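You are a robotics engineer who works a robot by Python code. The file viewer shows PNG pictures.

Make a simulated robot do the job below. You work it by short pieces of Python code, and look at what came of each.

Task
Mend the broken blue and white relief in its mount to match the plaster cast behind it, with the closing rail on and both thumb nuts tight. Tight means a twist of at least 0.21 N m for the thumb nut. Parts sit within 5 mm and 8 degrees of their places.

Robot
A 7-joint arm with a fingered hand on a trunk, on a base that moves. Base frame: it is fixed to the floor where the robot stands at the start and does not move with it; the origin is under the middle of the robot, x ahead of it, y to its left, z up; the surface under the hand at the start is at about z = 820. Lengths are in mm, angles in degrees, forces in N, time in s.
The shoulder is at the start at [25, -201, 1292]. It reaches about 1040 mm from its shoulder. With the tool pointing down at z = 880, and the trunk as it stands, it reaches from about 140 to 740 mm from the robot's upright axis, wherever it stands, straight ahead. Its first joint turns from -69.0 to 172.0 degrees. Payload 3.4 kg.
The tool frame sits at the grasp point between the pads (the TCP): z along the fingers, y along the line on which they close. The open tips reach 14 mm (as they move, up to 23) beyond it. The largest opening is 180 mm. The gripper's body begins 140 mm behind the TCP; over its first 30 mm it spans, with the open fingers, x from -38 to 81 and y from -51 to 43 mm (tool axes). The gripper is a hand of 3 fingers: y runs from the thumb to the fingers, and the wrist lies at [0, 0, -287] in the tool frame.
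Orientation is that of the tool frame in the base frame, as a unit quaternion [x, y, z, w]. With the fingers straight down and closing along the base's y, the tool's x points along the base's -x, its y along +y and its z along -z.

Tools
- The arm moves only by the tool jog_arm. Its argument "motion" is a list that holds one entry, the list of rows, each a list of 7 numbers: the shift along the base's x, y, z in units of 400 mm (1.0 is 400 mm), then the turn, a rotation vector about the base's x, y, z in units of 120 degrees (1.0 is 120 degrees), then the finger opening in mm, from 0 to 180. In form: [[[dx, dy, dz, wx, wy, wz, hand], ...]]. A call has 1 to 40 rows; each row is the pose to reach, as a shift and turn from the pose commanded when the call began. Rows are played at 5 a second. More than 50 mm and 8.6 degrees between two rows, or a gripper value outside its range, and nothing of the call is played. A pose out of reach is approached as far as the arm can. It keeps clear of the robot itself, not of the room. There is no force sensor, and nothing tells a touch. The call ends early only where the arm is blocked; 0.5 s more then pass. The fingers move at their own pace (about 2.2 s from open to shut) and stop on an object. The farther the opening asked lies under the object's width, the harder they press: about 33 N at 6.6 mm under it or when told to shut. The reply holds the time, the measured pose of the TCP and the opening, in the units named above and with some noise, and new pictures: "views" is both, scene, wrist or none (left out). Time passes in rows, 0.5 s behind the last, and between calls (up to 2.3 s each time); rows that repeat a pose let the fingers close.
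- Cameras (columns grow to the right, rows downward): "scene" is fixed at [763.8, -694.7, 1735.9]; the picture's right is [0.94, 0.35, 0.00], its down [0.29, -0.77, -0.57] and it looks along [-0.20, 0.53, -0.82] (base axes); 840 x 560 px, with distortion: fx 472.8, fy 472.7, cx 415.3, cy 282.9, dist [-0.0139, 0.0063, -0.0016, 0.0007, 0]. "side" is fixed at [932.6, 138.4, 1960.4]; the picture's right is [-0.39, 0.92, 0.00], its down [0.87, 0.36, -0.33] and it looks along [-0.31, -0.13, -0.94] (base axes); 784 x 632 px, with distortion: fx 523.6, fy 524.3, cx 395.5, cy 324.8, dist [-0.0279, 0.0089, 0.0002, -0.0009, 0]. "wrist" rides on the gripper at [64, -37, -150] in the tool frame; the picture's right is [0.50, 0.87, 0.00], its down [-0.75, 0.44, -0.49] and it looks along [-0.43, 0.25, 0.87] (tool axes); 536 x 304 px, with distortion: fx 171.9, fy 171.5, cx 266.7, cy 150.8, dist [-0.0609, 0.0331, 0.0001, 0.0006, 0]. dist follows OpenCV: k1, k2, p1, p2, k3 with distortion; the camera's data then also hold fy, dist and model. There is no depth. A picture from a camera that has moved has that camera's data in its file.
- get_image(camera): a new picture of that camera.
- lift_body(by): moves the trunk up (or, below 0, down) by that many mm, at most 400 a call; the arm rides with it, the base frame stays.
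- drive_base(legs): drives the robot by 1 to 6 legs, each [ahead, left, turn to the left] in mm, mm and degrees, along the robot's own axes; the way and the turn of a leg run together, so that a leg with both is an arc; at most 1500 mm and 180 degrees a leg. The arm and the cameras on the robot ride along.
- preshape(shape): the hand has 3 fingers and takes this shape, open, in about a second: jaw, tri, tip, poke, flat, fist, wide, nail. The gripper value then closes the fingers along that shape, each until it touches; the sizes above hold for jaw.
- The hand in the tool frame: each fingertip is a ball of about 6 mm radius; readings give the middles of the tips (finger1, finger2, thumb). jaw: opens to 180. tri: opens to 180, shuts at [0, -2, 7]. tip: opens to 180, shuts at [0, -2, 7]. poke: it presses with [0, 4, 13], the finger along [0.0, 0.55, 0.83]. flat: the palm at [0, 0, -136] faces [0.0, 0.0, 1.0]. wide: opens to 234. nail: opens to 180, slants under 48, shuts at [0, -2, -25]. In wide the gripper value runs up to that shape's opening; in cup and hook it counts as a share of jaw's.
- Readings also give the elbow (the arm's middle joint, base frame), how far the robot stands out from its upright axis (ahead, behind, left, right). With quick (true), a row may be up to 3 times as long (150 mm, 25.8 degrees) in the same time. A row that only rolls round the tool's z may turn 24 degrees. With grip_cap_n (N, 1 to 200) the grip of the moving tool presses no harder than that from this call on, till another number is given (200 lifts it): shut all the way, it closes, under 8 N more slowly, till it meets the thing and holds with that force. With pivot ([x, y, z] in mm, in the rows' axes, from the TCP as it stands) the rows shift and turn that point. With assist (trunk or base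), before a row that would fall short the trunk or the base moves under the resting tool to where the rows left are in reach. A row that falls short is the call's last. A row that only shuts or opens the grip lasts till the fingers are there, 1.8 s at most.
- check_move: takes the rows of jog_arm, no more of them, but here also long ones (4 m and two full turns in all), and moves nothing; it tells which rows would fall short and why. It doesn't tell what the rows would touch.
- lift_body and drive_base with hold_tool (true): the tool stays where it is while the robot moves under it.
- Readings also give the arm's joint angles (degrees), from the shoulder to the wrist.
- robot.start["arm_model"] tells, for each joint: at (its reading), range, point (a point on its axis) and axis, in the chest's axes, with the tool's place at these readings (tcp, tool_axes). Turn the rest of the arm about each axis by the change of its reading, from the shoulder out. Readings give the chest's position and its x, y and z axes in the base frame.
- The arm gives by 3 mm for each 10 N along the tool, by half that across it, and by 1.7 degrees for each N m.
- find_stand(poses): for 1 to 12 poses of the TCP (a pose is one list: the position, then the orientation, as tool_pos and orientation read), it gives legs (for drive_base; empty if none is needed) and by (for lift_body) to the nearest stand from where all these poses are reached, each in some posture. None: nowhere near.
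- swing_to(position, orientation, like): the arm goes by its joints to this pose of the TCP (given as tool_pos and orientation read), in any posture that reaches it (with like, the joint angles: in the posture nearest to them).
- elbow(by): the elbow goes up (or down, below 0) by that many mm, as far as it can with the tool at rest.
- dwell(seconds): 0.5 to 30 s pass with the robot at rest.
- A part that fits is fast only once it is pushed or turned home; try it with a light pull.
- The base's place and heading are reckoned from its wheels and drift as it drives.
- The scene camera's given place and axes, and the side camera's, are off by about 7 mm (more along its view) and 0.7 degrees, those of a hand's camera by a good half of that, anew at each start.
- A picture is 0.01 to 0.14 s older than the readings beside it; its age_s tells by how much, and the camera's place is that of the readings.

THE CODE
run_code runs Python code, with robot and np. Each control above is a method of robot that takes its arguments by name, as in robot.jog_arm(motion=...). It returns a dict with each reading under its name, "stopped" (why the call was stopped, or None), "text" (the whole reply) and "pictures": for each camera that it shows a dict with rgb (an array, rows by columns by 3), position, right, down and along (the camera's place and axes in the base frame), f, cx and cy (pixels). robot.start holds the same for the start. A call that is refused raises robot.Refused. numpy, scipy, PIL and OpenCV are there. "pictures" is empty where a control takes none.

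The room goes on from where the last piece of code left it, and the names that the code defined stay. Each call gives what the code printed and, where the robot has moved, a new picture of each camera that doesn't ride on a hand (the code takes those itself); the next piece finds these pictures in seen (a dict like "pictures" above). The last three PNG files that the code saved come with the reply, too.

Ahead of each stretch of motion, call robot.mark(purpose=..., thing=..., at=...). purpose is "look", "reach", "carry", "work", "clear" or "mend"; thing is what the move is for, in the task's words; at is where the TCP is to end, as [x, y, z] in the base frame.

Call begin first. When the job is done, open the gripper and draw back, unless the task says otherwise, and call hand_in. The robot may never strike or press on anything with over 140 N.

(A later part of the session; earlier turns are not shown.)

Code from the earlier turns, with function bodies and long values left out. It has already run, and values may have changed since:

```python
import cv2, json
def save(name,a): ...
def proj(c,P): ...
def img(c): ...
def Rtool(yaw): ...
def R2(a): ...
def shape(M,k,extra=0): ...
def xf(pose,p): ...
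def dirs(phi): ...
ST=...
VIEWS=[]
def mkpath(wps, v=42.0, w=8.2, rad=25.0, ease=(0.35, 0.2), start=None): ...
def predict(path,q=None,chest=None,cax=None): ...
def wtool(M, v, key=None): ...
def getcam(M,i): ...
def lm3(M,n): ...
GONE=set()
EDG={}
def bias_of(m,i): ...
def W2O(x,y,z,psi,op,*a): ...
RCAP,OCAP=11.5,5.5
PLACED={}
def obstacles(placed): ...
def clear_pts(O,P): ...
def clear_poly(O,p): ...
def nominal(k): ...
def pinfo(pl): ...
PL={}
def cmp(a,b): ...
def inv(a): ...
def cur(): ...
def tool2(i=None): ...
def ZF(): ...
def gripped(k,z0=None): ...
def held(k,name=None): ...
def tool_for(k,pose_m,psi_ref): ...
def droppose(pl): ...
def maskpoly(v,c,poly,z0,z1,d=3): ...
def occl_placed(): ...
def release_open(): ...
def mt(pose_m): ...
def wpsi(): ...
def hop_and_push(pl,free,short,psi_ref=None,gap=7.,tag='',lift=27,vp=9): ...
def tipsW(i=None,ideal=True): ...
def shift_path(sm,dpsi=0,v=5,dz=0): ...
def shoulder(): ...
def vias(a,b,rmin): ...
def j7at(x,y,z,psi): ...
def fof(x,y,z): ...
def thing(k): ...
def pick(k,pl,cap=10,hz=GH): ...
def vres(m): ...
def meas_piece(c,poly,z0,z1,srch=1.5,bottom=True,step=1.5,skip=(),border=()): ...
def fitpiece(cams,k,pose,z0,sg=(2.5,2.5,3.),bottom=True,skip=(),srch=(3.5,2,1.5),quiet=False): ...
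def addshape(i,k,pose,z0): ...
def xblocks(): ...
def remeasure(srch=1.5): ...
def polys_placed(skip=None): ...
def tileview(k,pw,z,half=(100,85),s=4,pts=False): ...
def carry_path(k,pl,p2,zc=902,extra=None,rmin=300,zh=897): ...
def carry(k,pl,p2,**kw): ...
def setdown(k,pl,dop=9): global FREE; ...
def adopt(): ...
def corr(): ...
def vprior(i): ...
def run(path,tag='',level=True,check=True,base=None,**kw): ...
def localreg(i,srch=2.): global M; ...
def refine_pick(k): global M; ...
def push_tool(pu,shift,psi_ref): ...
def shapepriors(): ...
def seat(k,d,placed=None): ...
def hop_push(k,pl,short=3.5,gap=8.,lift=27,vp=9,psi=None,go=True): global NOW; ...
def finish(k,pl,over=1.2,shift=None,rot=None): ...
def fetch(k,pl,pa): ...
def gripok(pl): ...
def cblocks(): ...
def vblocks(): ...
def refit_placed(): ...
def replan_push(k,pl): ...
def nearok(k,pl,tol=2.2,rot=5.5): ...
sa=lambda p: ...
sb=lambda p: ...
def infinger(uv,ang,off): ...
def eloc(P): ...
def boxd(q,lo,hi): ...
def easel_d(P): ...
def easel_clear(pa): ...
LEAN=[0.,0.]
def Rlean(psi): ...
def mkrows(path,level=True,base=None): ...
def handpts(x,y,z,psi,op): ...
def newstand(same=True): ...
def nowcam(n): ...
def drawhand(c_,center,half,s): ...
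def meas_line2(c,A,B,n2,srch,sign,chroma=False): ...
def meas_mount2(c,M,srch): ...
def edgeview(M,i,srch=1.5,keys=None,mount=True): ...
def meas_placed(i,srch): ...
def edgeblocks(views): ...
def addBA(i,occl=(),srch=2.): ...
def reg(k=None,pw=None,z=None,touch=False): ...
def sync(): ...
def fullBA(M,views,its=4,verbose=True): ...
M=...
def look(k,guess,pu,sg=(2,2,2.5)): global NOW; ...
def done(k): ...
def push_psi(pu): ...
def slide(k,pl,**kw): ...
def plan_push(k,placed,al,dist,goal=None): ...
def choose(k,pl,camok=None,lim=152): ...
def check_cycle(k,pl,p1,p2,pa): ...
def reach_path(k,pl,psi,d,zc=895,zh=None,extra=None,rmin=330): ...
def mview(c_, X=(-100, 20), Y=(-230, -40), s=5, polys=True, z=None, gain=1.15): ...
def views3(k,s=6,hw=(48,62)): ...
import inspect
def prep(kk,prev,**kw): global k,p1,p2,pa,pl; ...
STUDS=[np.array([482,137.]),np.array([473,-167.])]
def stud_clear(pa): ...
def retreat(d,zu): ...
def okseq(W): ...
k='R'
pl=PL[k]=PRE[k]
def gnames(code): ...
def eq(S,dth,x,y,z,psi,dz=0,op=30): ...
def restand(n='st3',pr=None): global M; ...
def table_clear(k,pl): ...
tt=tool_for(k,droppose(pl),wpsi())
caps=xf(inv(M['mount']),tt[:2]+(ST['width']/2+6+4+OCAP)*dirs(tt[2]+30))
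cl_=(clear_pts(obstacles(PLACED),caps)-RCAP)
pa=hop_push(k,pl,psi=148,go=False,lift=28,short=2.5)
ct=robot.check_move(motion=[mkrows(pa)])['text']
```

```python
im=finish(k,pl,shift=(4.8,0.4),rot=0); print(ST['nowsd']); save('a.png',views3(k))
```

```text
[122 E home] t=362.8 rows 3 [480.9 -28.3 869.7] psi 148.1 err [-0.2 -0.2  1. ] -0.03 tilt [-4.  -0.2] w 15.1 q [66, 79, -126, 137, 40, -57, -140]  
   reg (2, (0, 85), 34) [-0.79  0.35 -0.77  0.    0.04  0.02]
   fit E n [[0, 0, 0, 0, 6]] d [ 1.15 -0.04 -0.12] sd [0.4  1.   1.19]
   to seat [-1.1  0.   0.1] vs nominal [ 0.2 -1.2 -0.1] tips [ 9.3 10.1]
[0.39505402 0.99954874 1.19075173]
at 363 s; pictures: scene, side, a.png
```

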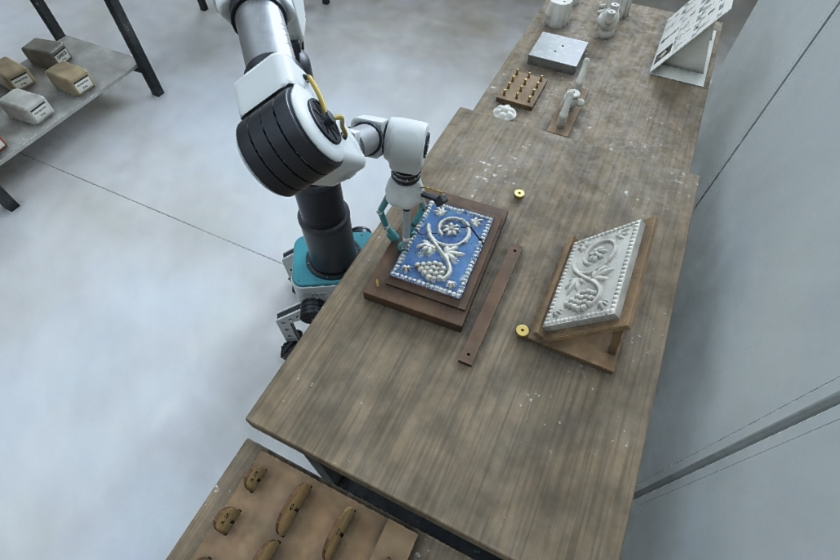

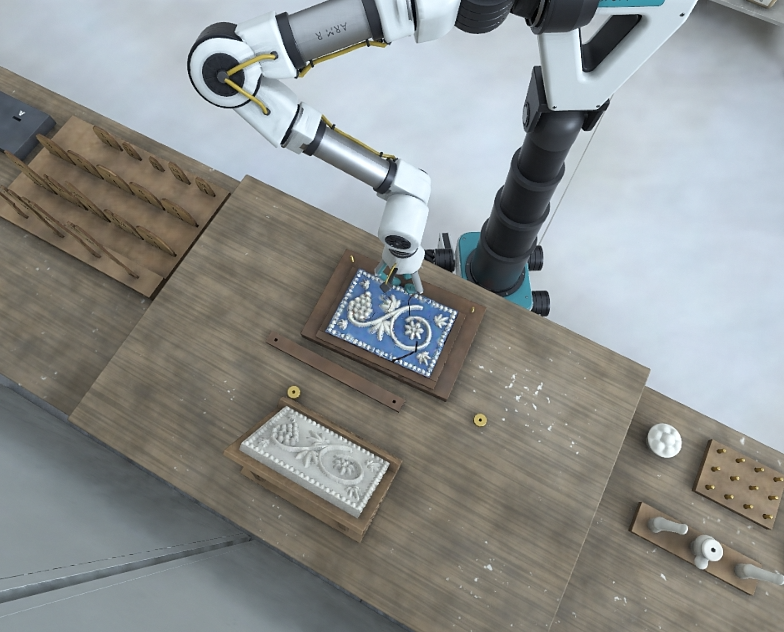

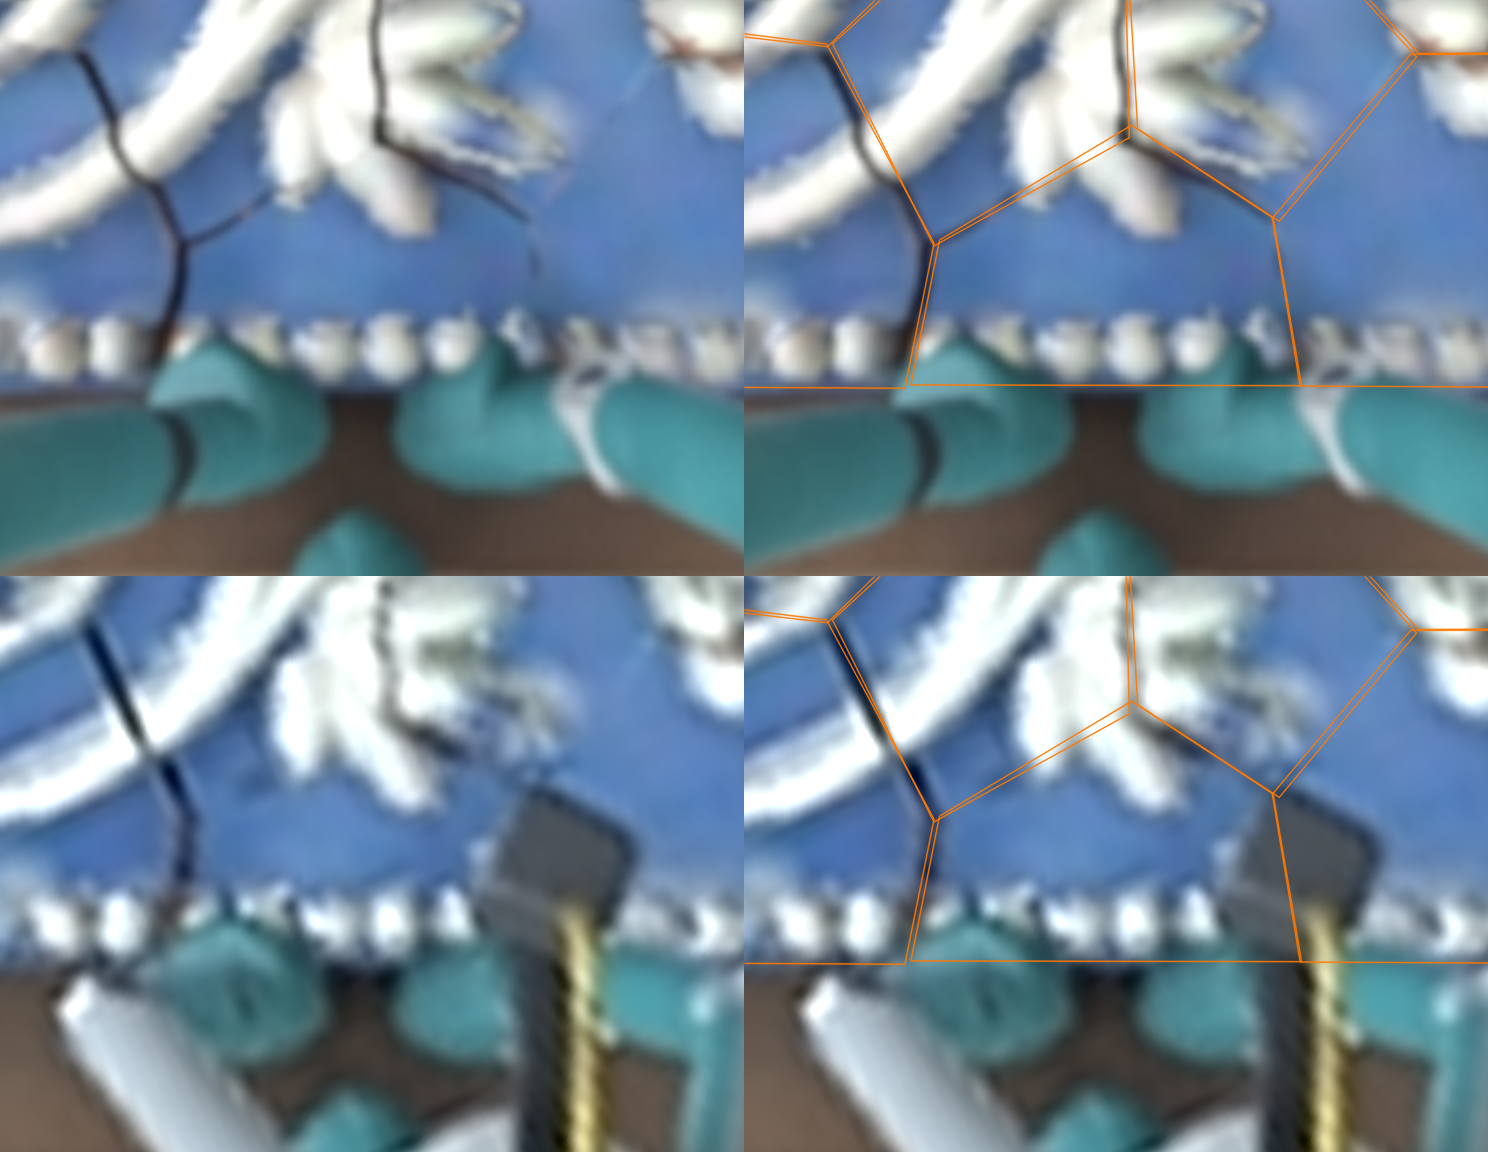

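```python
done(k)
def cands(P,lim=300):
    out=[]
    for i,v in enumerate(VIEWS):
        if i not in EDG: continue
        c_=getcam(M,i); d=P-c_['position']
        if d@c_['along']<40: continue
        uv=proj(c_,np.array([P+[0,0,13],P-[0,0,13]]))
        if uv.min()<10 or uv[:,0].max()>526 or uv[:,1].max()>294: continue
        if any(v['mask'][int(u[1])-4:int(u[1])+5,int(u[0])-4:int(u[0])+5].max()>0 for u in uv): continue
        if np.linalg.norm(d)<lim: out.append((round(float(np.linalg.norm(d))),i,round(float(np.degrees(np.arctan2(-d[1],-d[0])))),round(float(np.degrees(np.arccos(-d[2]/np.linalg.norm(d)))))))
    return sorted(out)
rows_=[]; SC={}
for j,S_ in enumerate(STUDS):
    P=np.r_[S_,862]; cs=cands(P,290); SC[j]=cs; print(j,cs); ts_=[]
    for d_,i,_,_ in cs[:16]:
        c_=getcam(M,i); uv=proj(c_,P); x0,y0=int(uv[0])-16,int(uv[1])-16; I=np.pad(img(c_),((20,20),(20,20),(0,0)))
        t=cv2.resize(I[y0+20:y0+52,x0+20:x0+52],None,fx=7,fy=7,interpolation=cv2.INTER_CUBIC); t=np.clip(t,0,255).astype(np.uint8).copy(); cv2.putText(t,str(i),(3,16),0,.55,(255,255,255),1); ts_.append(t)
    ts_+=[np.zeros_like(ts_[0])]*(16-len(ts_)); rows_+=[np.hstack(ts_[:8]),np.hstack(ts_[8:])]
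save('a.png',np.vstack(rows_))
```

```text
0 [(163, 86, 174, 12), (164, 85, 177, 13), (197, 91, -121, 36), (198, 92, -119, 37), (201, 83, -159, 20), (206, 58, -85, 40), (208, 57, -86, 41), (226, 50, -33, 46), (232, 36, -19, 47), (234, 37, -19, 47), (236, 63, -54, 32), (236, 89, -113, 37), (240, 38, -19, 49), (240, 121, -66, 50), (241, 122, -64, 50), (243, 75, 70, 46), (247, 49, -31, 41), (255, 35, -24, 53), (255, 40, -19, 43), (273, 66, -72, 55), (275, 74, -51, 47), (280, 114, -75, 56), (280, 115, -73, 56), (281, 116, -73, 56), (289, 30, -46, 57)]
1 [(160, 108, 36, 14), (168, 102, 136, 23), (176, 104, 128, 26), (177, 103, 129, 26), (194, 120, 54, 37), (195, 107, 32, 12), (202, 101, 137, 18), (205, 95, 37, 22), (214, 113, 46, 28), (222, 8, 9, 45), (223, 9, 4, 45), (225, 119, 54, 32), (239, 90, 105, 49), (241, 10, 6, 41), (249, 15, 20, 52), (254, 16, 25, 52), (254, 17, 24, 52), (255, 117, -72, 49), (270, 99, -73, 51), (278, 69, 63, 47)]
at 363 s; pictures: a.png
```

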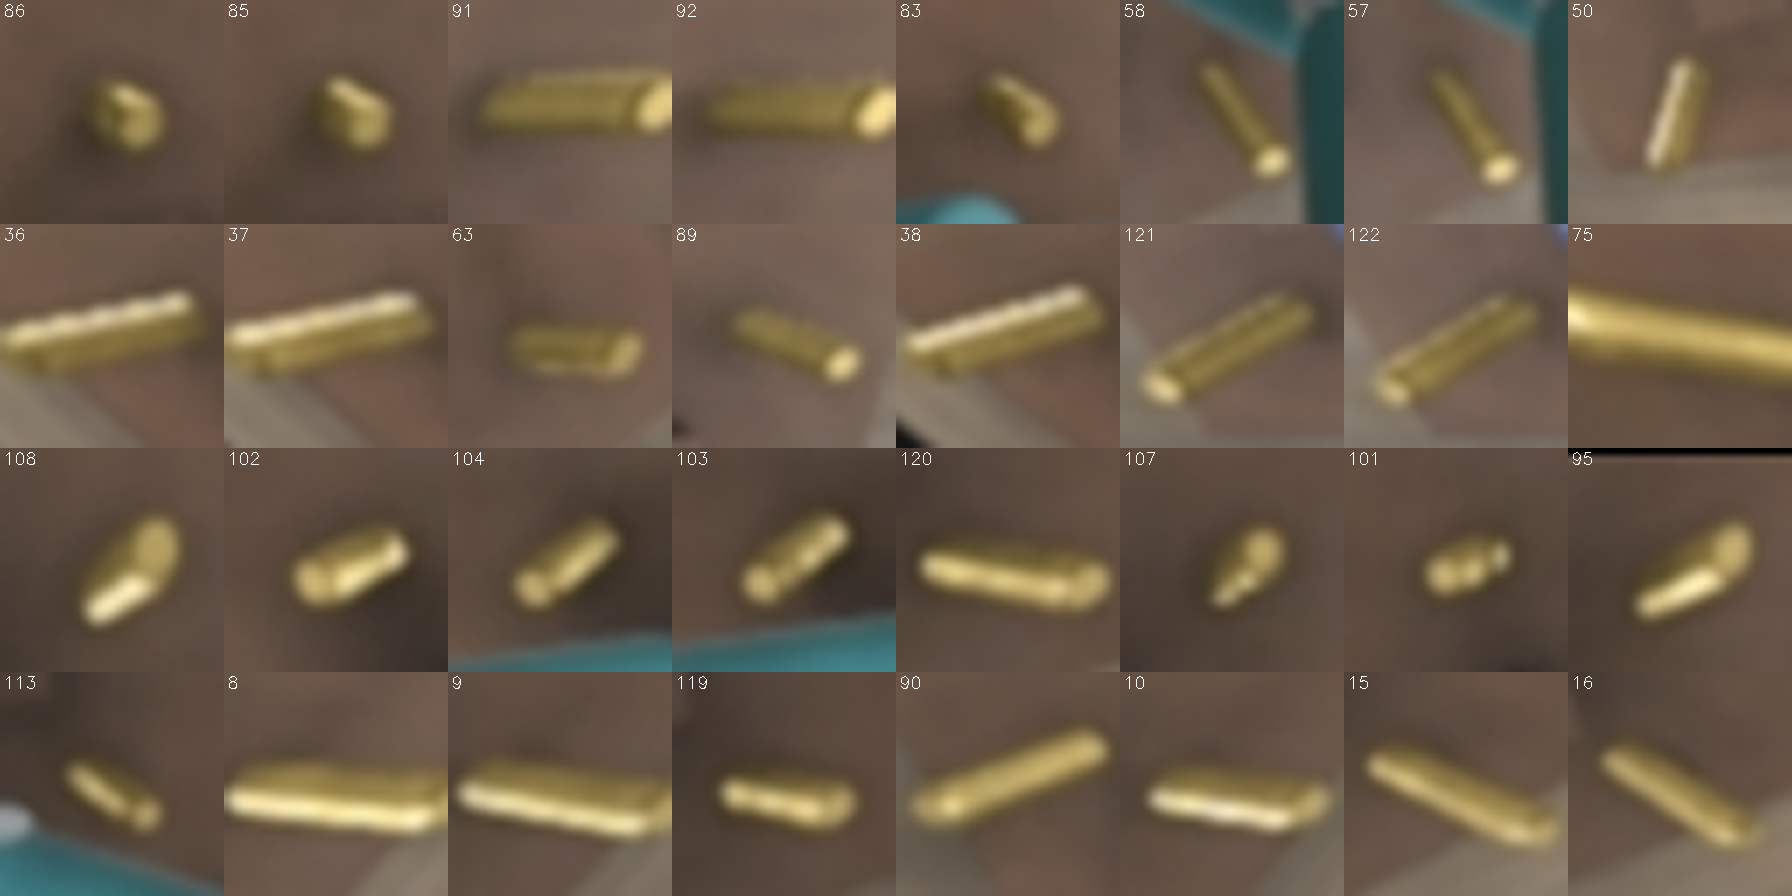

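```python
from scipy.optimize import least_squares
from scipy.special import erf
from scipy.spatial import ConvexHull
ANG=np.linspace(0,2*np.pi,24,endpoint=False); CIRC=np.c_[np.cos(ANG),np.sin(ANG)]
def hull_sd(uv,G):
    h=ConvexHull(uv); return (G@h.equations[:,:2].T+h.equations[:,2]).max(1)
def cyl_uv(c_,x,y,r,z0,z1): return proj(c_,np.vstack([np.c_[[x,y]+r*CIRC,np.full(24,z)] for z in(z0,z1)]))
def stud_patch(c_,S_,z0,z1,mg=4):
    uv=cyl_uv(c_,*S_,3.,z0,z1); I=img(c_); x0,y0=np.maximum(np.floor(uv.min(0)-mg),0).astype(int); x1,y1=np.minimum(np.ceil(uv.max(0)+mg),[I.shape[1]-1,I.shape[0]-1]).astype(int)
    G=np.stack(np.meshgrid(np.arange(x0,x1+1),np.arange(y0,y1+1)),-1).reshape(-1,2); sd=hull_sd(uv,G); G=G[sd<mg]; sd=sd[sd<mg]
    if 'mask' in c_: ok=c_['mask'][G[:,1],G[:,0]]==0; G=G[ok]; sd=sd[ok]
    px=I[G[:,1],G[:,0]]; y=px[:,1]-px[:,2]; bg=np.median(y[sd>2.2]); fg=np.percentile(y[sd<-.5],25) if (sd<-.5).sum()>3 else y.max()
    return G.astype(float),np.clip((y-bg)/(fg-bg),0,1)
def stud_res(c_,pt,p,z0,sg=.8): return .5-.5*erf(hull_sd(cyl_uv(c_,p[0],p[1],p[2],z0,p[3]),pt[0])/sg/1.414)-pt[1]
STUDF=[]
for j,S_ in enumerate(STUDS):
    p=np.r_[S_,3.,875.]; ids=[i for d_,i,_,_ in SC[j] if d_<260 and i!=75]
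    for it in range(2):
        pts={i:stud_patch(getcam(M,i),p[:2],ZF(),p[3]) for i in ids}; cs={i:getcam(M,i) for i in ids}
        p=least_squares(lambda q:np.concatenate([stud_res(cs[i],pts[i],q,ZF()) for i in ids]),p,loss='soft_l1',f_scale=.3,x_scale=1,diff_step=None).x
    print(j,p.round(2),'mount frame',xf(inv(M['mount']),p[:2]).round(2)); STUDF.append(p)
    print('   ',{i:tuple((least_squares(lambda q:stud_res(cs[i],pts[i],np.r_[q,p[2:]],ZF()),p[:2]).x-p[:2]).round(1).tolist()) for i in ids})
print(np.linalg.norm(STUDF[0][:2]-STUDF[1][:2]),np.degrees(np.arctan2(*(STUDF[0][:2]-STUDF[1][:2])[::-1]))-90, 'holes',M['LholeL'],M['LholeR'],np.linalg.norm(M['LholeL'][:2]-M['LholeR'][:2]),M['hz'],M['LnutL'],M['LnutR'])
```

```text
0 [481.49 138.61   3.27 872.93] mount frame [-186.83   27.04]
    {86: (1.1, -0.2), 85: (1.0, -0.1), 91: (0.0, 0.2), 92: (0.1, 0.3), 83: (0.5, 0.2), 58: (-0.1, 0.8), 57: (-0.2, 1.0), 50: (0.3, -0.2), 36: (-0.5, 0.1), 37: (-0.4, -0.0), 63: (-0.3, 0.6), 89: (0.6, 0.4), 38: (-0.5, -0.0), 121: (-0.7, 1.3), 122: (-0.7, 1.4), 49: (0.1, 0.7), 35: (-0.6, 0.3), 40: (-0.3, -0.0)}
1 [ 471.95 -166.35    3.25  873.11] mount frame [-187.03 -278.07]
    {108: (0.2, -0.2), 102: (0.5, -0.1), 104: (0.5, -0.6), 103: (0.3, -0.5), 120: (-0.0, -0.5), 107: (0.3, -0.4), 101: (0.7, -0.2), 95: (-0.2, 0.1), 113: (-0.2, -0.5), 8: (-0.5, 0.2), 9: (-0.5, 0.1), 119: (-0.2, -0.3), 90: (-0.3, -0.5), 10: (-0.2, 0.2), 15: (-0.9, -0.3), 16: (-0.9, -0.4), 17: (-0.8, -0.3), 117: (0.1, -0.2)}
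305.1043821301282 -1.7928618338457625 holes [738.35999091  53.59141934] [ 713.3887965  -249.84219558] 304.4593884435217 [17.45138755 11.46185325] [703.67467424 240.63204272] [ 805.79731398 -157.36942925]
at 363 s; pictures: none, as the robot has not moved
```

```python
rows_=[]; HC={}
for j,nm in enumerate(('holeL','holeR')):
    P=lm3(M,nm); out=[]
    for i,v in enumerate(VIEWS):
        if i not in EDG: continue
        c_=getcam(M,i); d=P-c_['position']
        if d@c_['along']<40: continue
        u=proj(c_,P)
        if u.min()<12 or u[0]>524 or u[1]>292 or v['mask'][int(u[1])-6:int(u[1])+7,int(u[0])-6:int(u[0])+7].max()>0: continue
        out.append((round(float(np.linalg.norm(d))),i,round(float(np.degrees(np.arctan2(-d[1],-d[0])))),round(float(np.degrees(np.arccos(-d[2]/np.linalg.norm(d)))))))
    HC[nm]=sorted(out); print(nm,HC[nm][:14]); ts_=[]
    for d_,i,_,_ in HC[nm][:10]:
        c_=getcam(M,i); s=5; xs=P[0]+35-(np.arange(70*s)+.5)/s; ys=P[1]+35-(np.arange(70*s)+.5)/s; G=np.stack(np.meshgrid(xs,ys,indexing='ij'),-1); uv=proj(c_,np.concatenate([G,np.full(G.shape[:2]+(1,),P[2])],-1))
        t=np.clip(cv2.remap(img(c_),np.float32(uv[...,0]),np.float32(uv[...,1]),cv2.INTER_CUBIC)*1.5,0,255).astype(np.uint8).copy(); cv2.putText(t,str(i),(3,16),0,.55,(255,255,255),1); ts_.append(t)
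    ts_+=[np.zeros_like(ts_[0])]*(10-len(ts_)); rows_+=[np.hstack(ts_[:5]),np.hstack(ts_[5:])]
save('a.png',np.vstack(rows_))
```

```text
holeL [(206, 23, -146, 25), (208, 22, -145, 26), (209, 38, 164, 25), (213, 37, 164, 27), (214, 36, 164, 28), (233, 24, -145, 23), (236, 40, 163, 24), (246, 16, -122, 41), (248, 17, -120, 41), (278, 14, -118, 39), (281, 69, -168, 39), (295, 63, -174, 39), (295, 66, -145, 50), (305, 98, -139, 52)]
holeR [(260, 93, -156, 40), (262, 7, 145, 45), (284, 6, 145, 40), (297, 67, -142, 48), (317, 71, 113, 53), (318, 72, 113, 54), (334, 74, 114, 49), (352, 53, -160, 55), (358, 35, 99, 59), (358, 70, 119, 59), (358, 80, 132, 58), (360, 79, 132, 58), (365, 78, 135, 59), (374, 69, 119, 54)]
at 363 s; pictures: a.png
```

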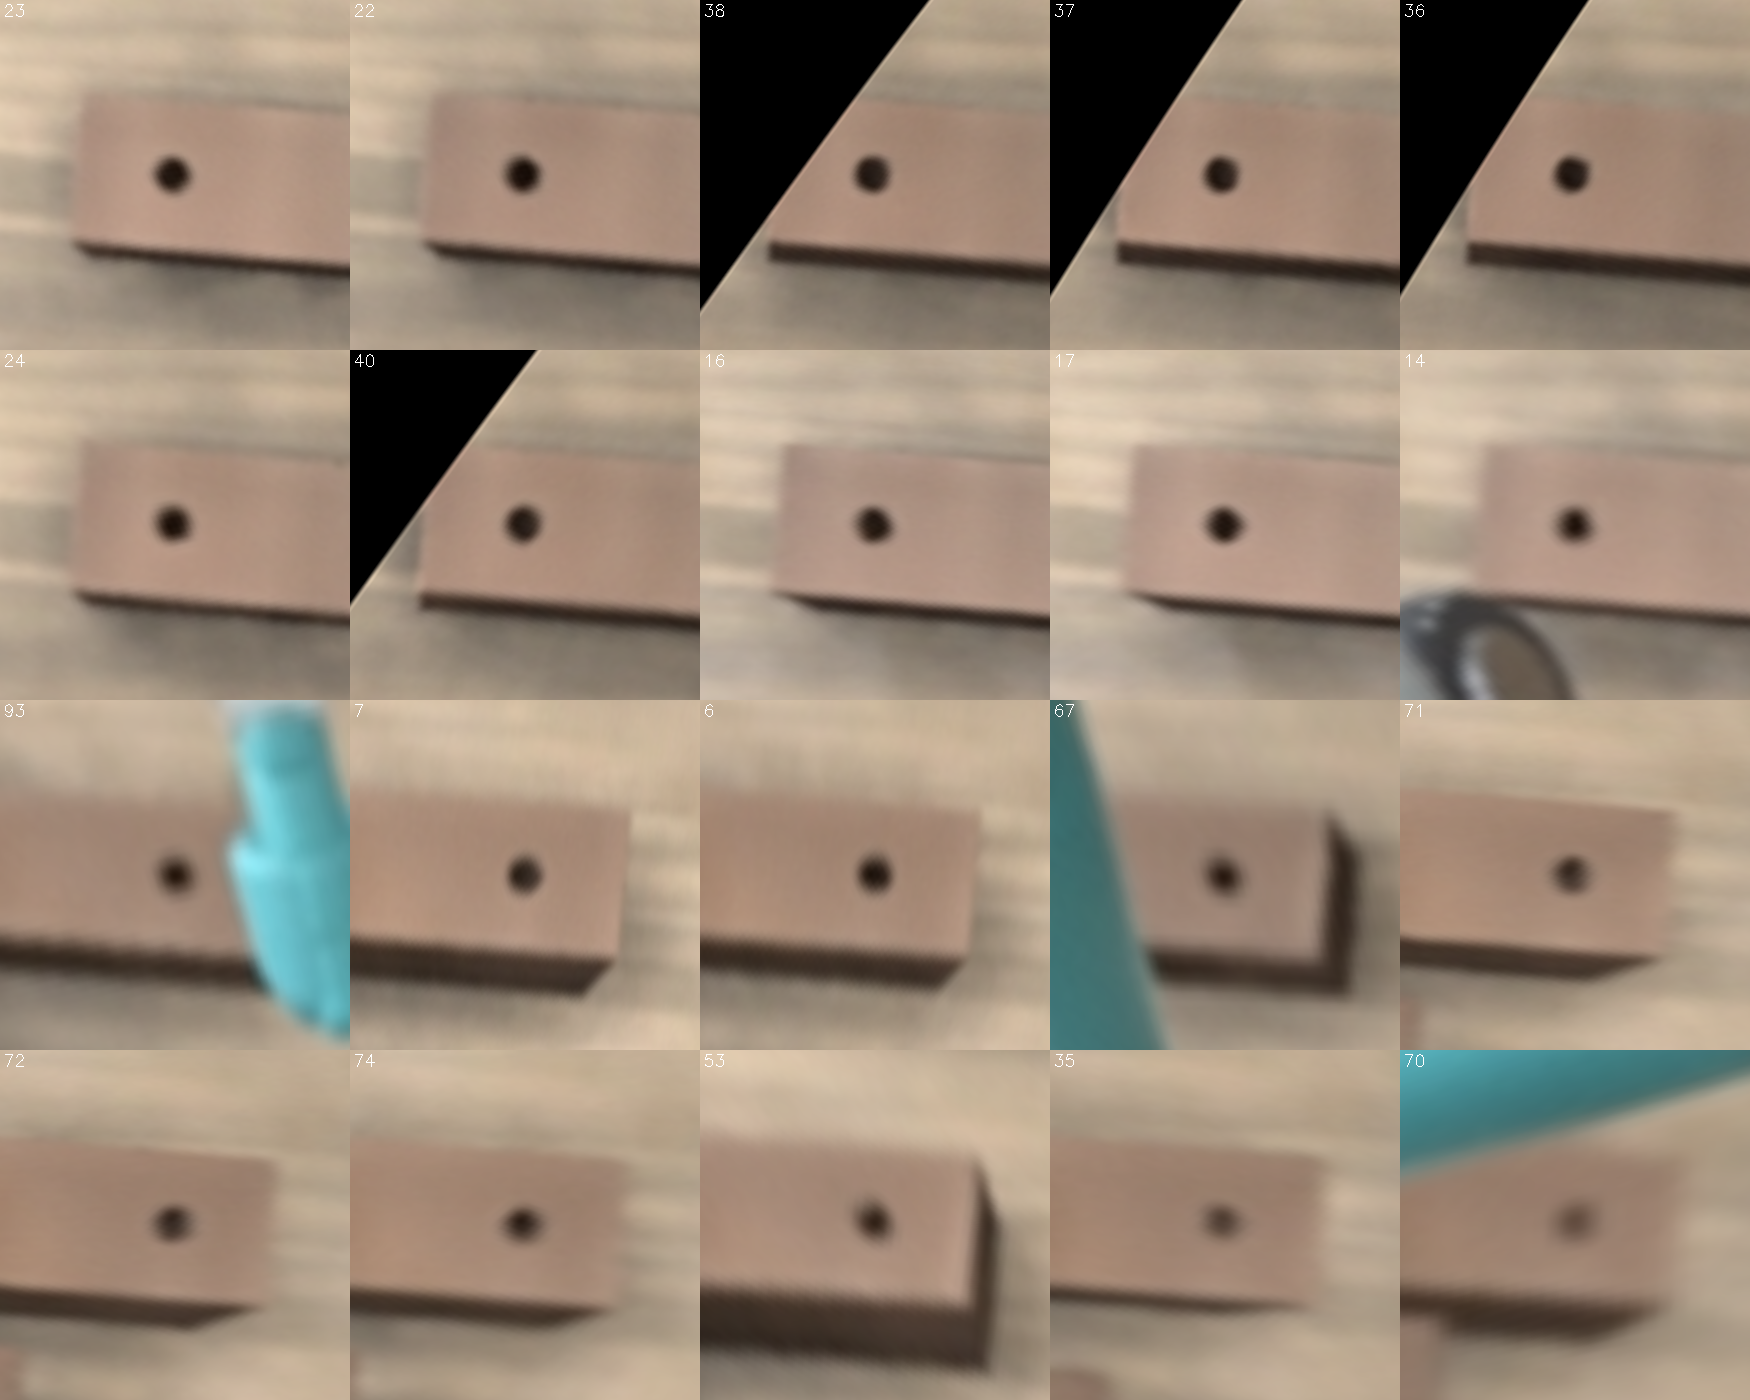

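```python
i=113; c_=getcam(M,i); t_,z_=tool2(i); u=R2(t_[2]+30)@[1,0]; l=R2(t_[2]+120)@[1,0]
I=np.clip(cv2.resize(img(c_),None,fx=3,fy=3,interpolation=cv2.INTER_CUBIC),0,255).astype(np.uint8).copy()
for off,col in((-8,(255,255,0)),(7,(255,0,0)),(22,(255,255,0))):
    P=np.array([np.r_[t_[:2]+u*off+l*s,z_-4] for s in np.arange(-190,191,19)]); uv=(proj(c_,P)+.5)*3
    for q,s in zip(uv,np.arange(-190,191,19)): cv2.circle(I,tuple(np.int32(q)),9 if abs(s)==152 and off==7 else 2,col,1)
save('a.png',I)
hl,hr=[xf(inv(M['mount']),M['L'+n]) for n in('holeL','holeR')]; print(hl,hr,'gap at centre',(hl[0]+hr[0])/2-15-M['mb'][0])
save('b.png',np.vstack([mview(nowcam('side'),(-10,110),(-380,80),3,False,z=832,gain=1.4),mview(nowcam('scene'),(-10,110),(-380,80),3,False,z=832,gain=1.6)]))
```

```text
[ 72.52357192 -50.07391511] [  56.85543912 -354.12987842] gap at centre 25.477159135180028
at 363 s; pictures: a.png, b.png
```

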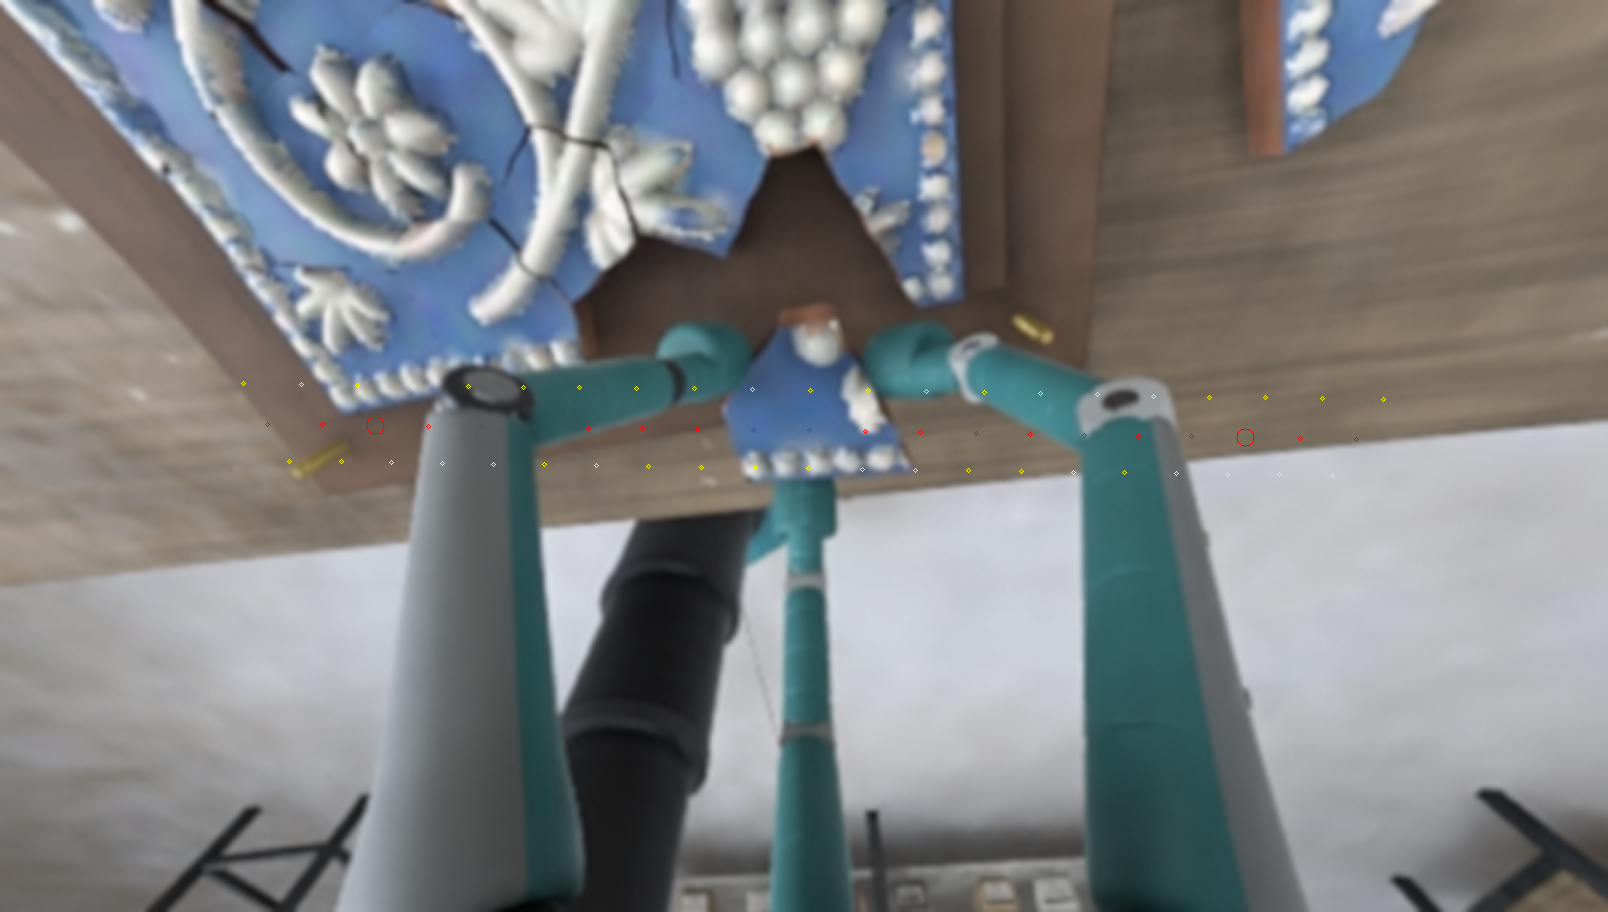

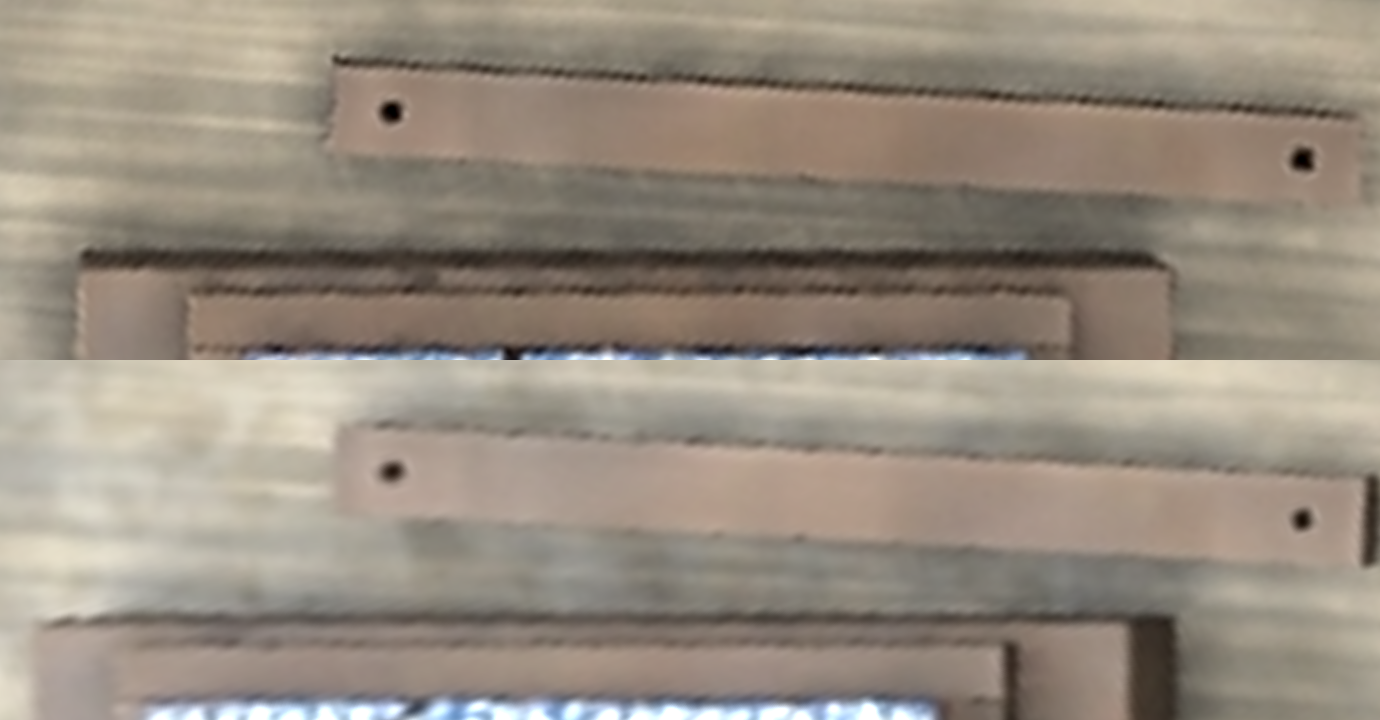

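```python
ims=[]
for i in(111,117):
    c_=getcam(M,i); t_,z_=tool2(i); p_,R_=wtool(M,VIEWS[i],'v%d'%i); T=p_+VIEWS[i]['tips']@R_.T; u=R2(t_[2]+30)@[1,0]; l=R2(t_[2]+120)@[1,0]
    print(i,'tips u,l',np.c_[(T[:,:2]-t_[:2])@u,(T[:,:2]-t_[:2])@l,T[:,2]-z_].round(1))
    for h in(12,):
        s=10; us=-45+(np.arange(60*s)+.5)/s; ls=-75+(np.arange(150*s)+.5)/s; G=t_[:2]+us[:,None,None]*u+ls[None,:,None]*l; uv=proj(c_,np.concatenate([G,np.full(G.shape[:2]+(1,),T[:,2].mean()+h)],-1))
        t=np.clip(cv2.remap(img(c_),np.float32(uv[...,0]),np.float32(uv[...,1]),cv2.INTER_CUBIC)*1.2,0,255).astype(np.uint8).copy()
        for q in T:
            a_,b_=(q[:2]-t_[:2])@u,(q[:2]-t_[:2])@l; cv2.circle(t,(int((b_+75)*s),int((a_+45)*s)),6*s,(255,0,0),1)
            if a_<0:
                for d_ in(12,14,16,18): cv2.line(t,(int((b_+75-20)*s),int((a_-d_+45)*s)),(int((b_+75+20)*s),int((a_-d_+45)*s)),(255,255,0),1)
        ims.append(t)
save('a.png',np.vstack(ims))
```

```text
111 tips u,l [[-17.1  31.6  -7.6]
 [ 37.4  -0.2  -7.2]
 [-17.9 -31.8  -6.6]]
117 tips u,l [[-17.1  30.   -7.2]
 [ 35.   -0.9  -7.8]
 [-16.9 -30.3  -7.4]]
at 363 s; pictures: a.png
```

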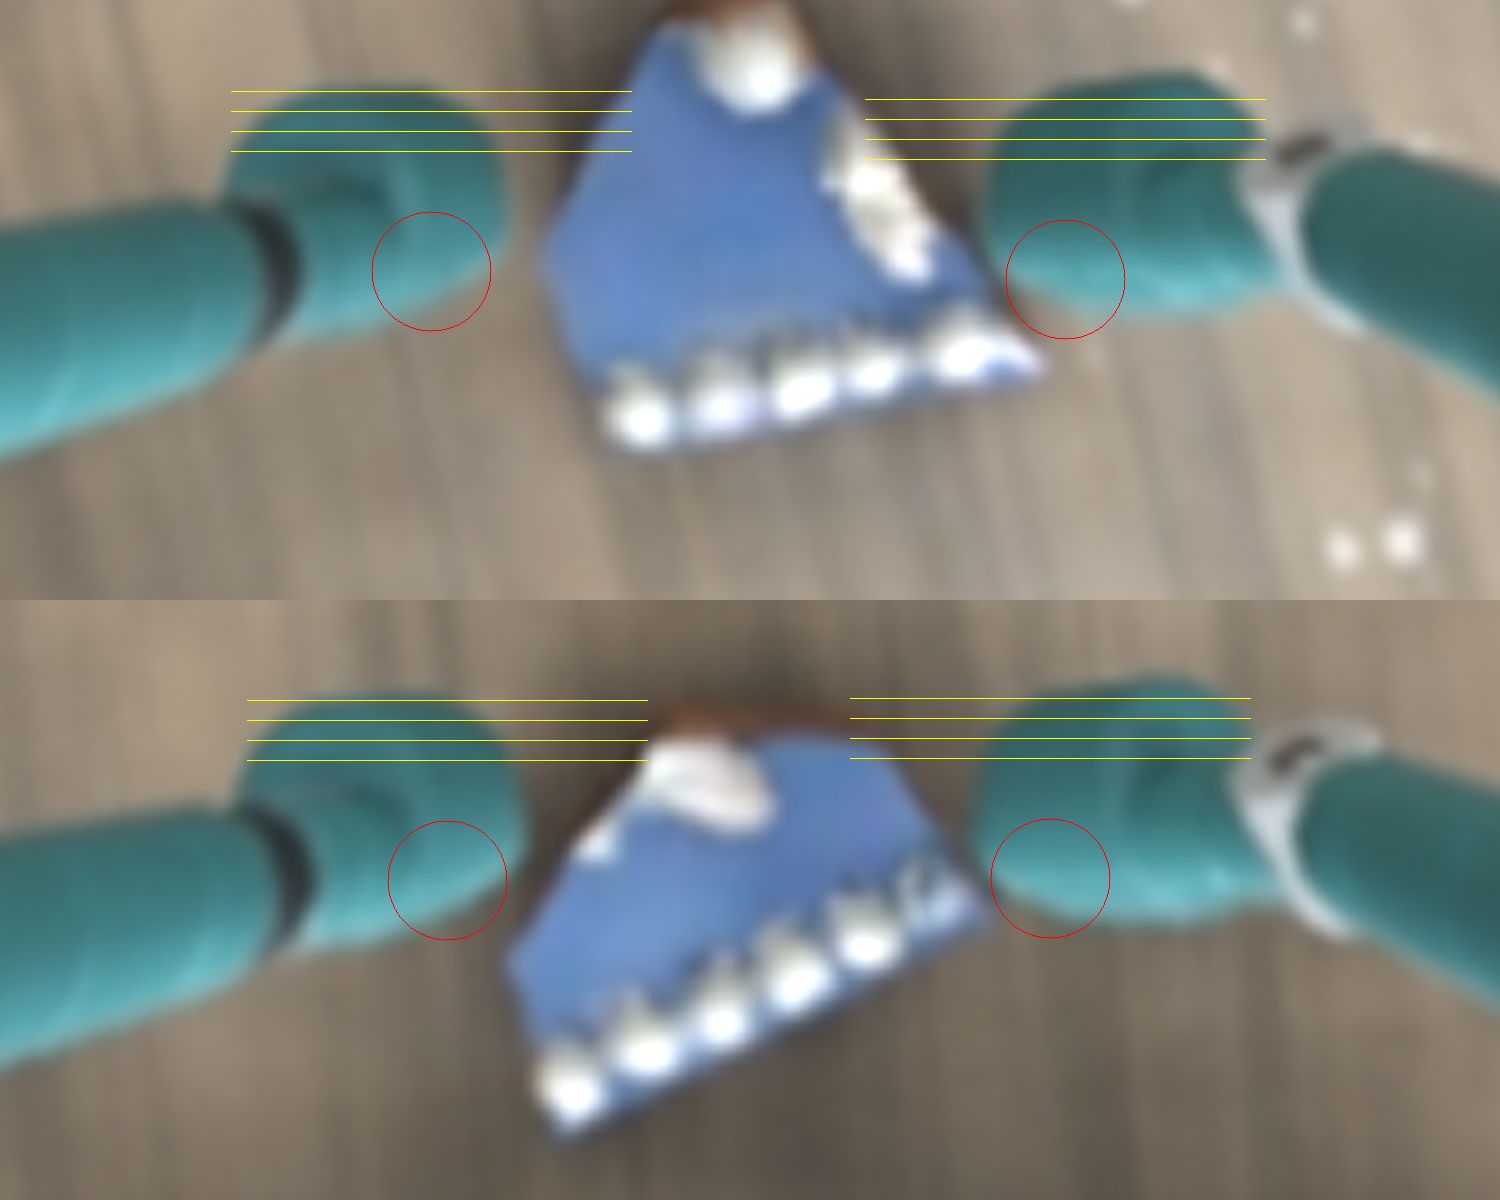

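```python
LEAN[:]=[0,0]
HL,HR=M['LholeL'].copy(),M['LholeR'].copy(); RCN=(HL+HR)/2; RANG=np.degrees(np.arctan2(*(HL-HR)[::-1]))-90; RN=R2(RANG)@np.array([1.,0]); RPSI=RANG-30; print(RCN,RANG)
a=tool2()[0][:2]; c=RCN-3*RN; ps=wpsi(); W=retreat(PL['E']['pu']['d'],897)
W+=[W2O(*(a+(c-a)*.8),901,ps+(RPSI-ps)*.85,14),W2O(*c,862,RPSI,14)]
pa=mkpath(W,rad=16); print(len(pa),easel_clear(pa).min(),stud_clear(pa)); print(pa.round()[::2])
ct=robot.check_move(motion=[mkrows(pa,level='late')])['text']; print(ct)
if 'every row' in ct and easel_clear(pa).min()>10:
    robot.mark(purpose='reach',thing='closing rail',at=[float(x) for x in W2O(*c,845,0,0)[:3]])
    run(pa,'over rail',level='late'); reg(); restand(); save('a.png',cv2.resize(img(getcam(M,cur())),None,fx=3,fy=3,interpolation=cv2.INTER_CUBIC)); print(tool2(),c)
```

```text
[725.87439371 -98.12538812] -4.7045782639171705
27 67.85711596845678 99
[[477. -28. 870. 148.  15.]
 [475. -28. 894. 147.  15.]
 [495. -34. 900. 131.  15.]
 [516. -39. 900. 114.  15.]
 [537. -45. 900.  98.  14.]
 [559. -50. 900.  82.  14.]
 [580. -56. 901.  66.  14.]
 [601. -62. 901.  50.  14.]
 [622. -67. 901.  33.  14.]
 [643. -73. 901.  17.  14.]
 [665. -78. 901.   1.  14.]
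 [689. -85. 890. -15.  14.]
 [715. -92. 870. -29.  14.]
 [724. -94. 862. -35.  14.]]
every row is in reach
fingertips at the last pose, as now bent (base frame): [[720.0, -84.0, 855.0], [739.0, -97.0, 855.0], [717.0, -107.0, 855.0]]
[123 over rail] t=368.5 rows 27 [724.6 -96.2 862.1] psi -34.8 err [ 0.4 -1.7  0.1] 0.09 tilt [-0.6  0. ] w 15.3 q [67, 74, -107, 102, 73, -54, 5]  
   reg (3, (0, 167), 138) [ 1.27  1.15 -0.39  0.03  0.03 -0.07]
   stand 50 [-1.56 -3.76  0.14] [0.11 0.11 0.02]
(array([724.57227796, -98.42890985, -34.68019915]), np.float64(861.7054136856285)) [722.8845012  -97.87933368]
at 369 s; pictures: scene, side, a.png
```

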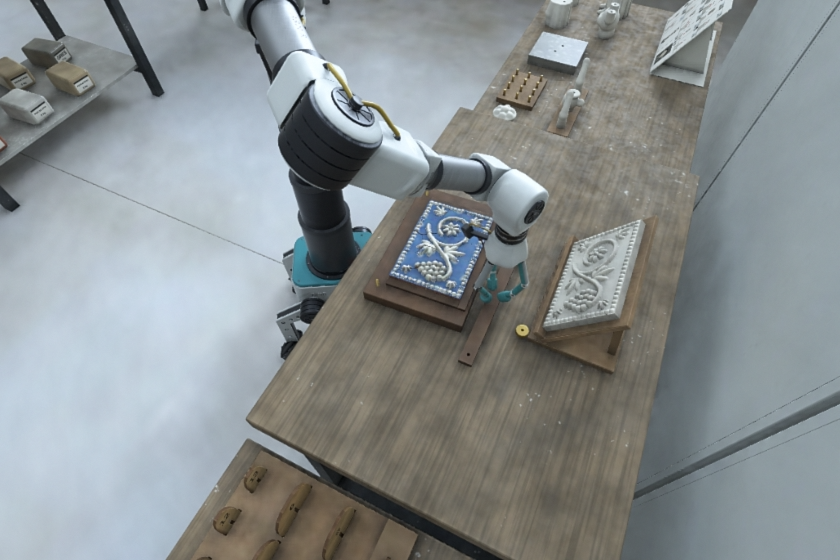

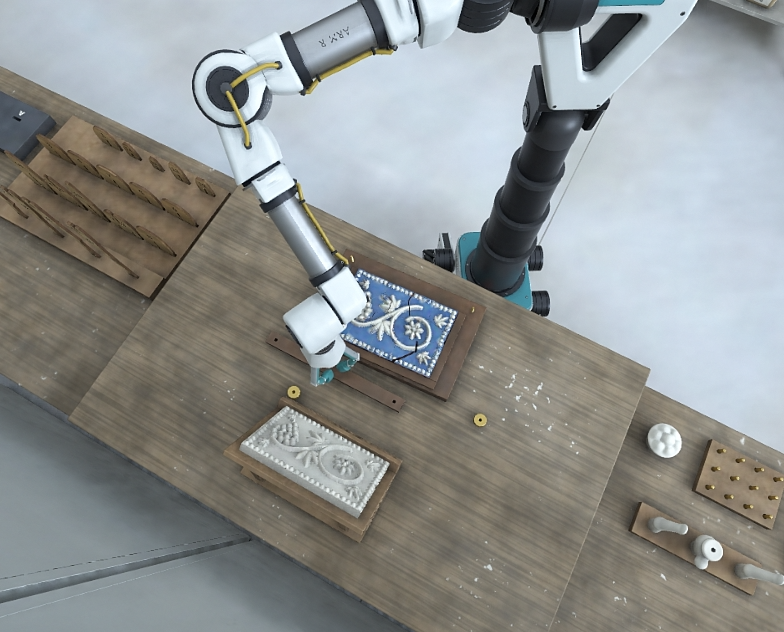

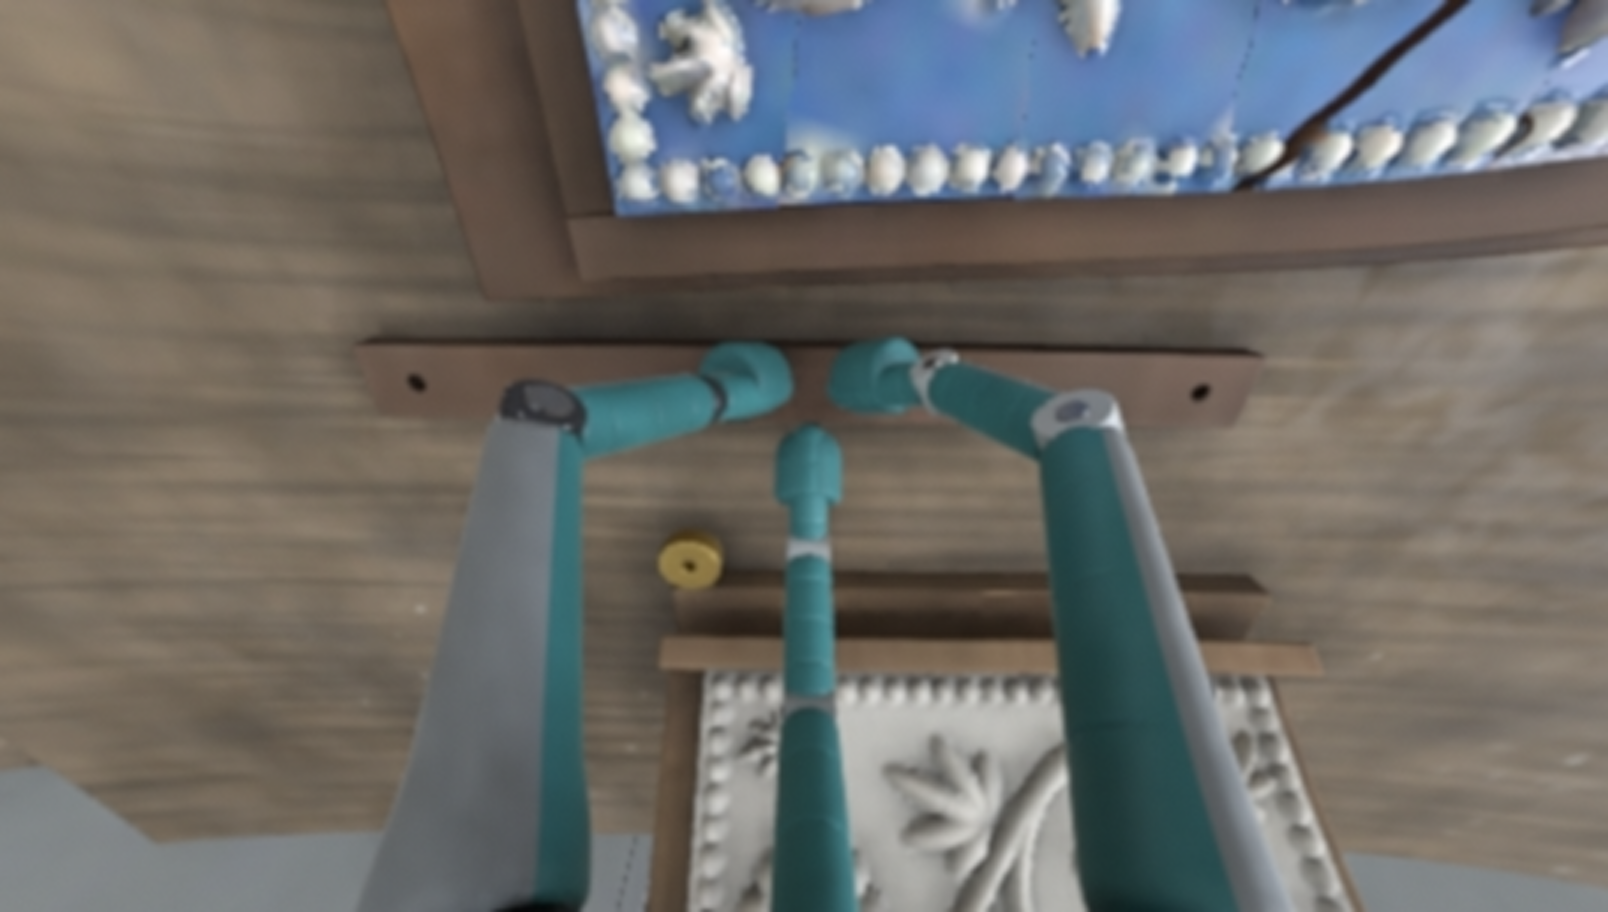

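```python
def hole_uv(c_,P,rad=6.5):
    # centre of the dark hole near world point P, in the plane through P
    I=img(c_).mean(2); P=np.array(P,float); g=np.arange(-10,10.01,.25); X,Y=np.meshgrid(g,g,indexing='ij'); R_=np.hypot(X,Y)
    for it in range(5):
        uv=proj(c_,np.stack([P[0]+X,P[1]+Y,np.full(X.shape,P[2])],-1)); T=cv2.remap(I,np.float32(uv[...,0]),np.float32(uv[...,1]),cv2.INTER_CUBIC)
        bg=np.median(T[(R_>7)&(R_<10)]); w=np.clip((bg-T)/bg-.12,0,.45)*(R_<(10 if it==0 else rad)); P[:2]+=[(w*X).sum()/w.sum(),(w*Y).sum()/w.sum()]
    return proj(c_,P),P,np.sqrt(((bg-T)/bg>.35)[R_<rad].sum()/16/np.pi)
ZR=M['zt'][0]+M['hz'][1]; c_=getcam(M,cur())
for H_ in(HL,HR): u_,P_,r_=hole_uv(c_,np.r_[H_,ZR]); print((P_[:2]-H_).round(2),r_)
GONE.update(['holeL','holeR']); DR=13.; c=RCN-3*RN; c2=RCN+(DR-6.75)*RN
pa=mkpath([W2O(*c,849,RPSI,14,9),W2O(*c,843.0,RPSI,14,4)],rad=1.5,ease=(.6,.4))
pb=mkpath([W2O(*(c+DR*RN),843.0,RPSI,14,4.5)],ease=(.5,.4),start=pa[-1])
pc=mkpath([W2O(*(c+DR*RN),850,RPSI,14,6),W2O(*c2,853,RPSI,62,6)],rad=.5,ease=(.6,.5),start=pb[-1])
pa=np.vstack([pa,pb,pb[-1],pc]); print(pa.round(1),easel_clear(pa).min(),easel_clear(np.array([W2O(*c2,835,RPSI,62)])))
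```

```text
[0.03 0.16] 3.454941494713355
[-0.42  0.07] 3.253275843762874
[[725.3 -94.9 857.4 -34.8  14. ]
 [724.4 -94.6 850.6 -34.8  14. ]
 [724.2 -94.5 846.5 -34.8  14. ]
 [724.2 -94.5 844.3 -34.8  14. ]
 [724.2 -94.5 843.  -34.8  14. ]
 [726.2 -94.7 843.  -34.8  14. ]
 [729.4 -94.9 843.  -34.8  14. ]
 [733.  -95.3 843.  -34.8  14. ]
 [735.6 -95.5 843.  -34.8  14. ]
 [737.2 -95.6 843.  -34.8  14. ]
 [737.2 -95.6 843.  -34.8  14. ]
 [737.2 -95.6 846.3 -34.8  14. ]
 [736.7 -95.6 850.4 -34.8  20.1]
 [735.3 -95.4 851.5 -34.8  38.5]
 [734.1 -95.3 852.4 -34.8  52.8]
 [733.4 -95.3 853.  -34.8  62. ]] 34.299058158195045 [29.09473051]
at 369 s; pictures: none, as the robot has not moved
```

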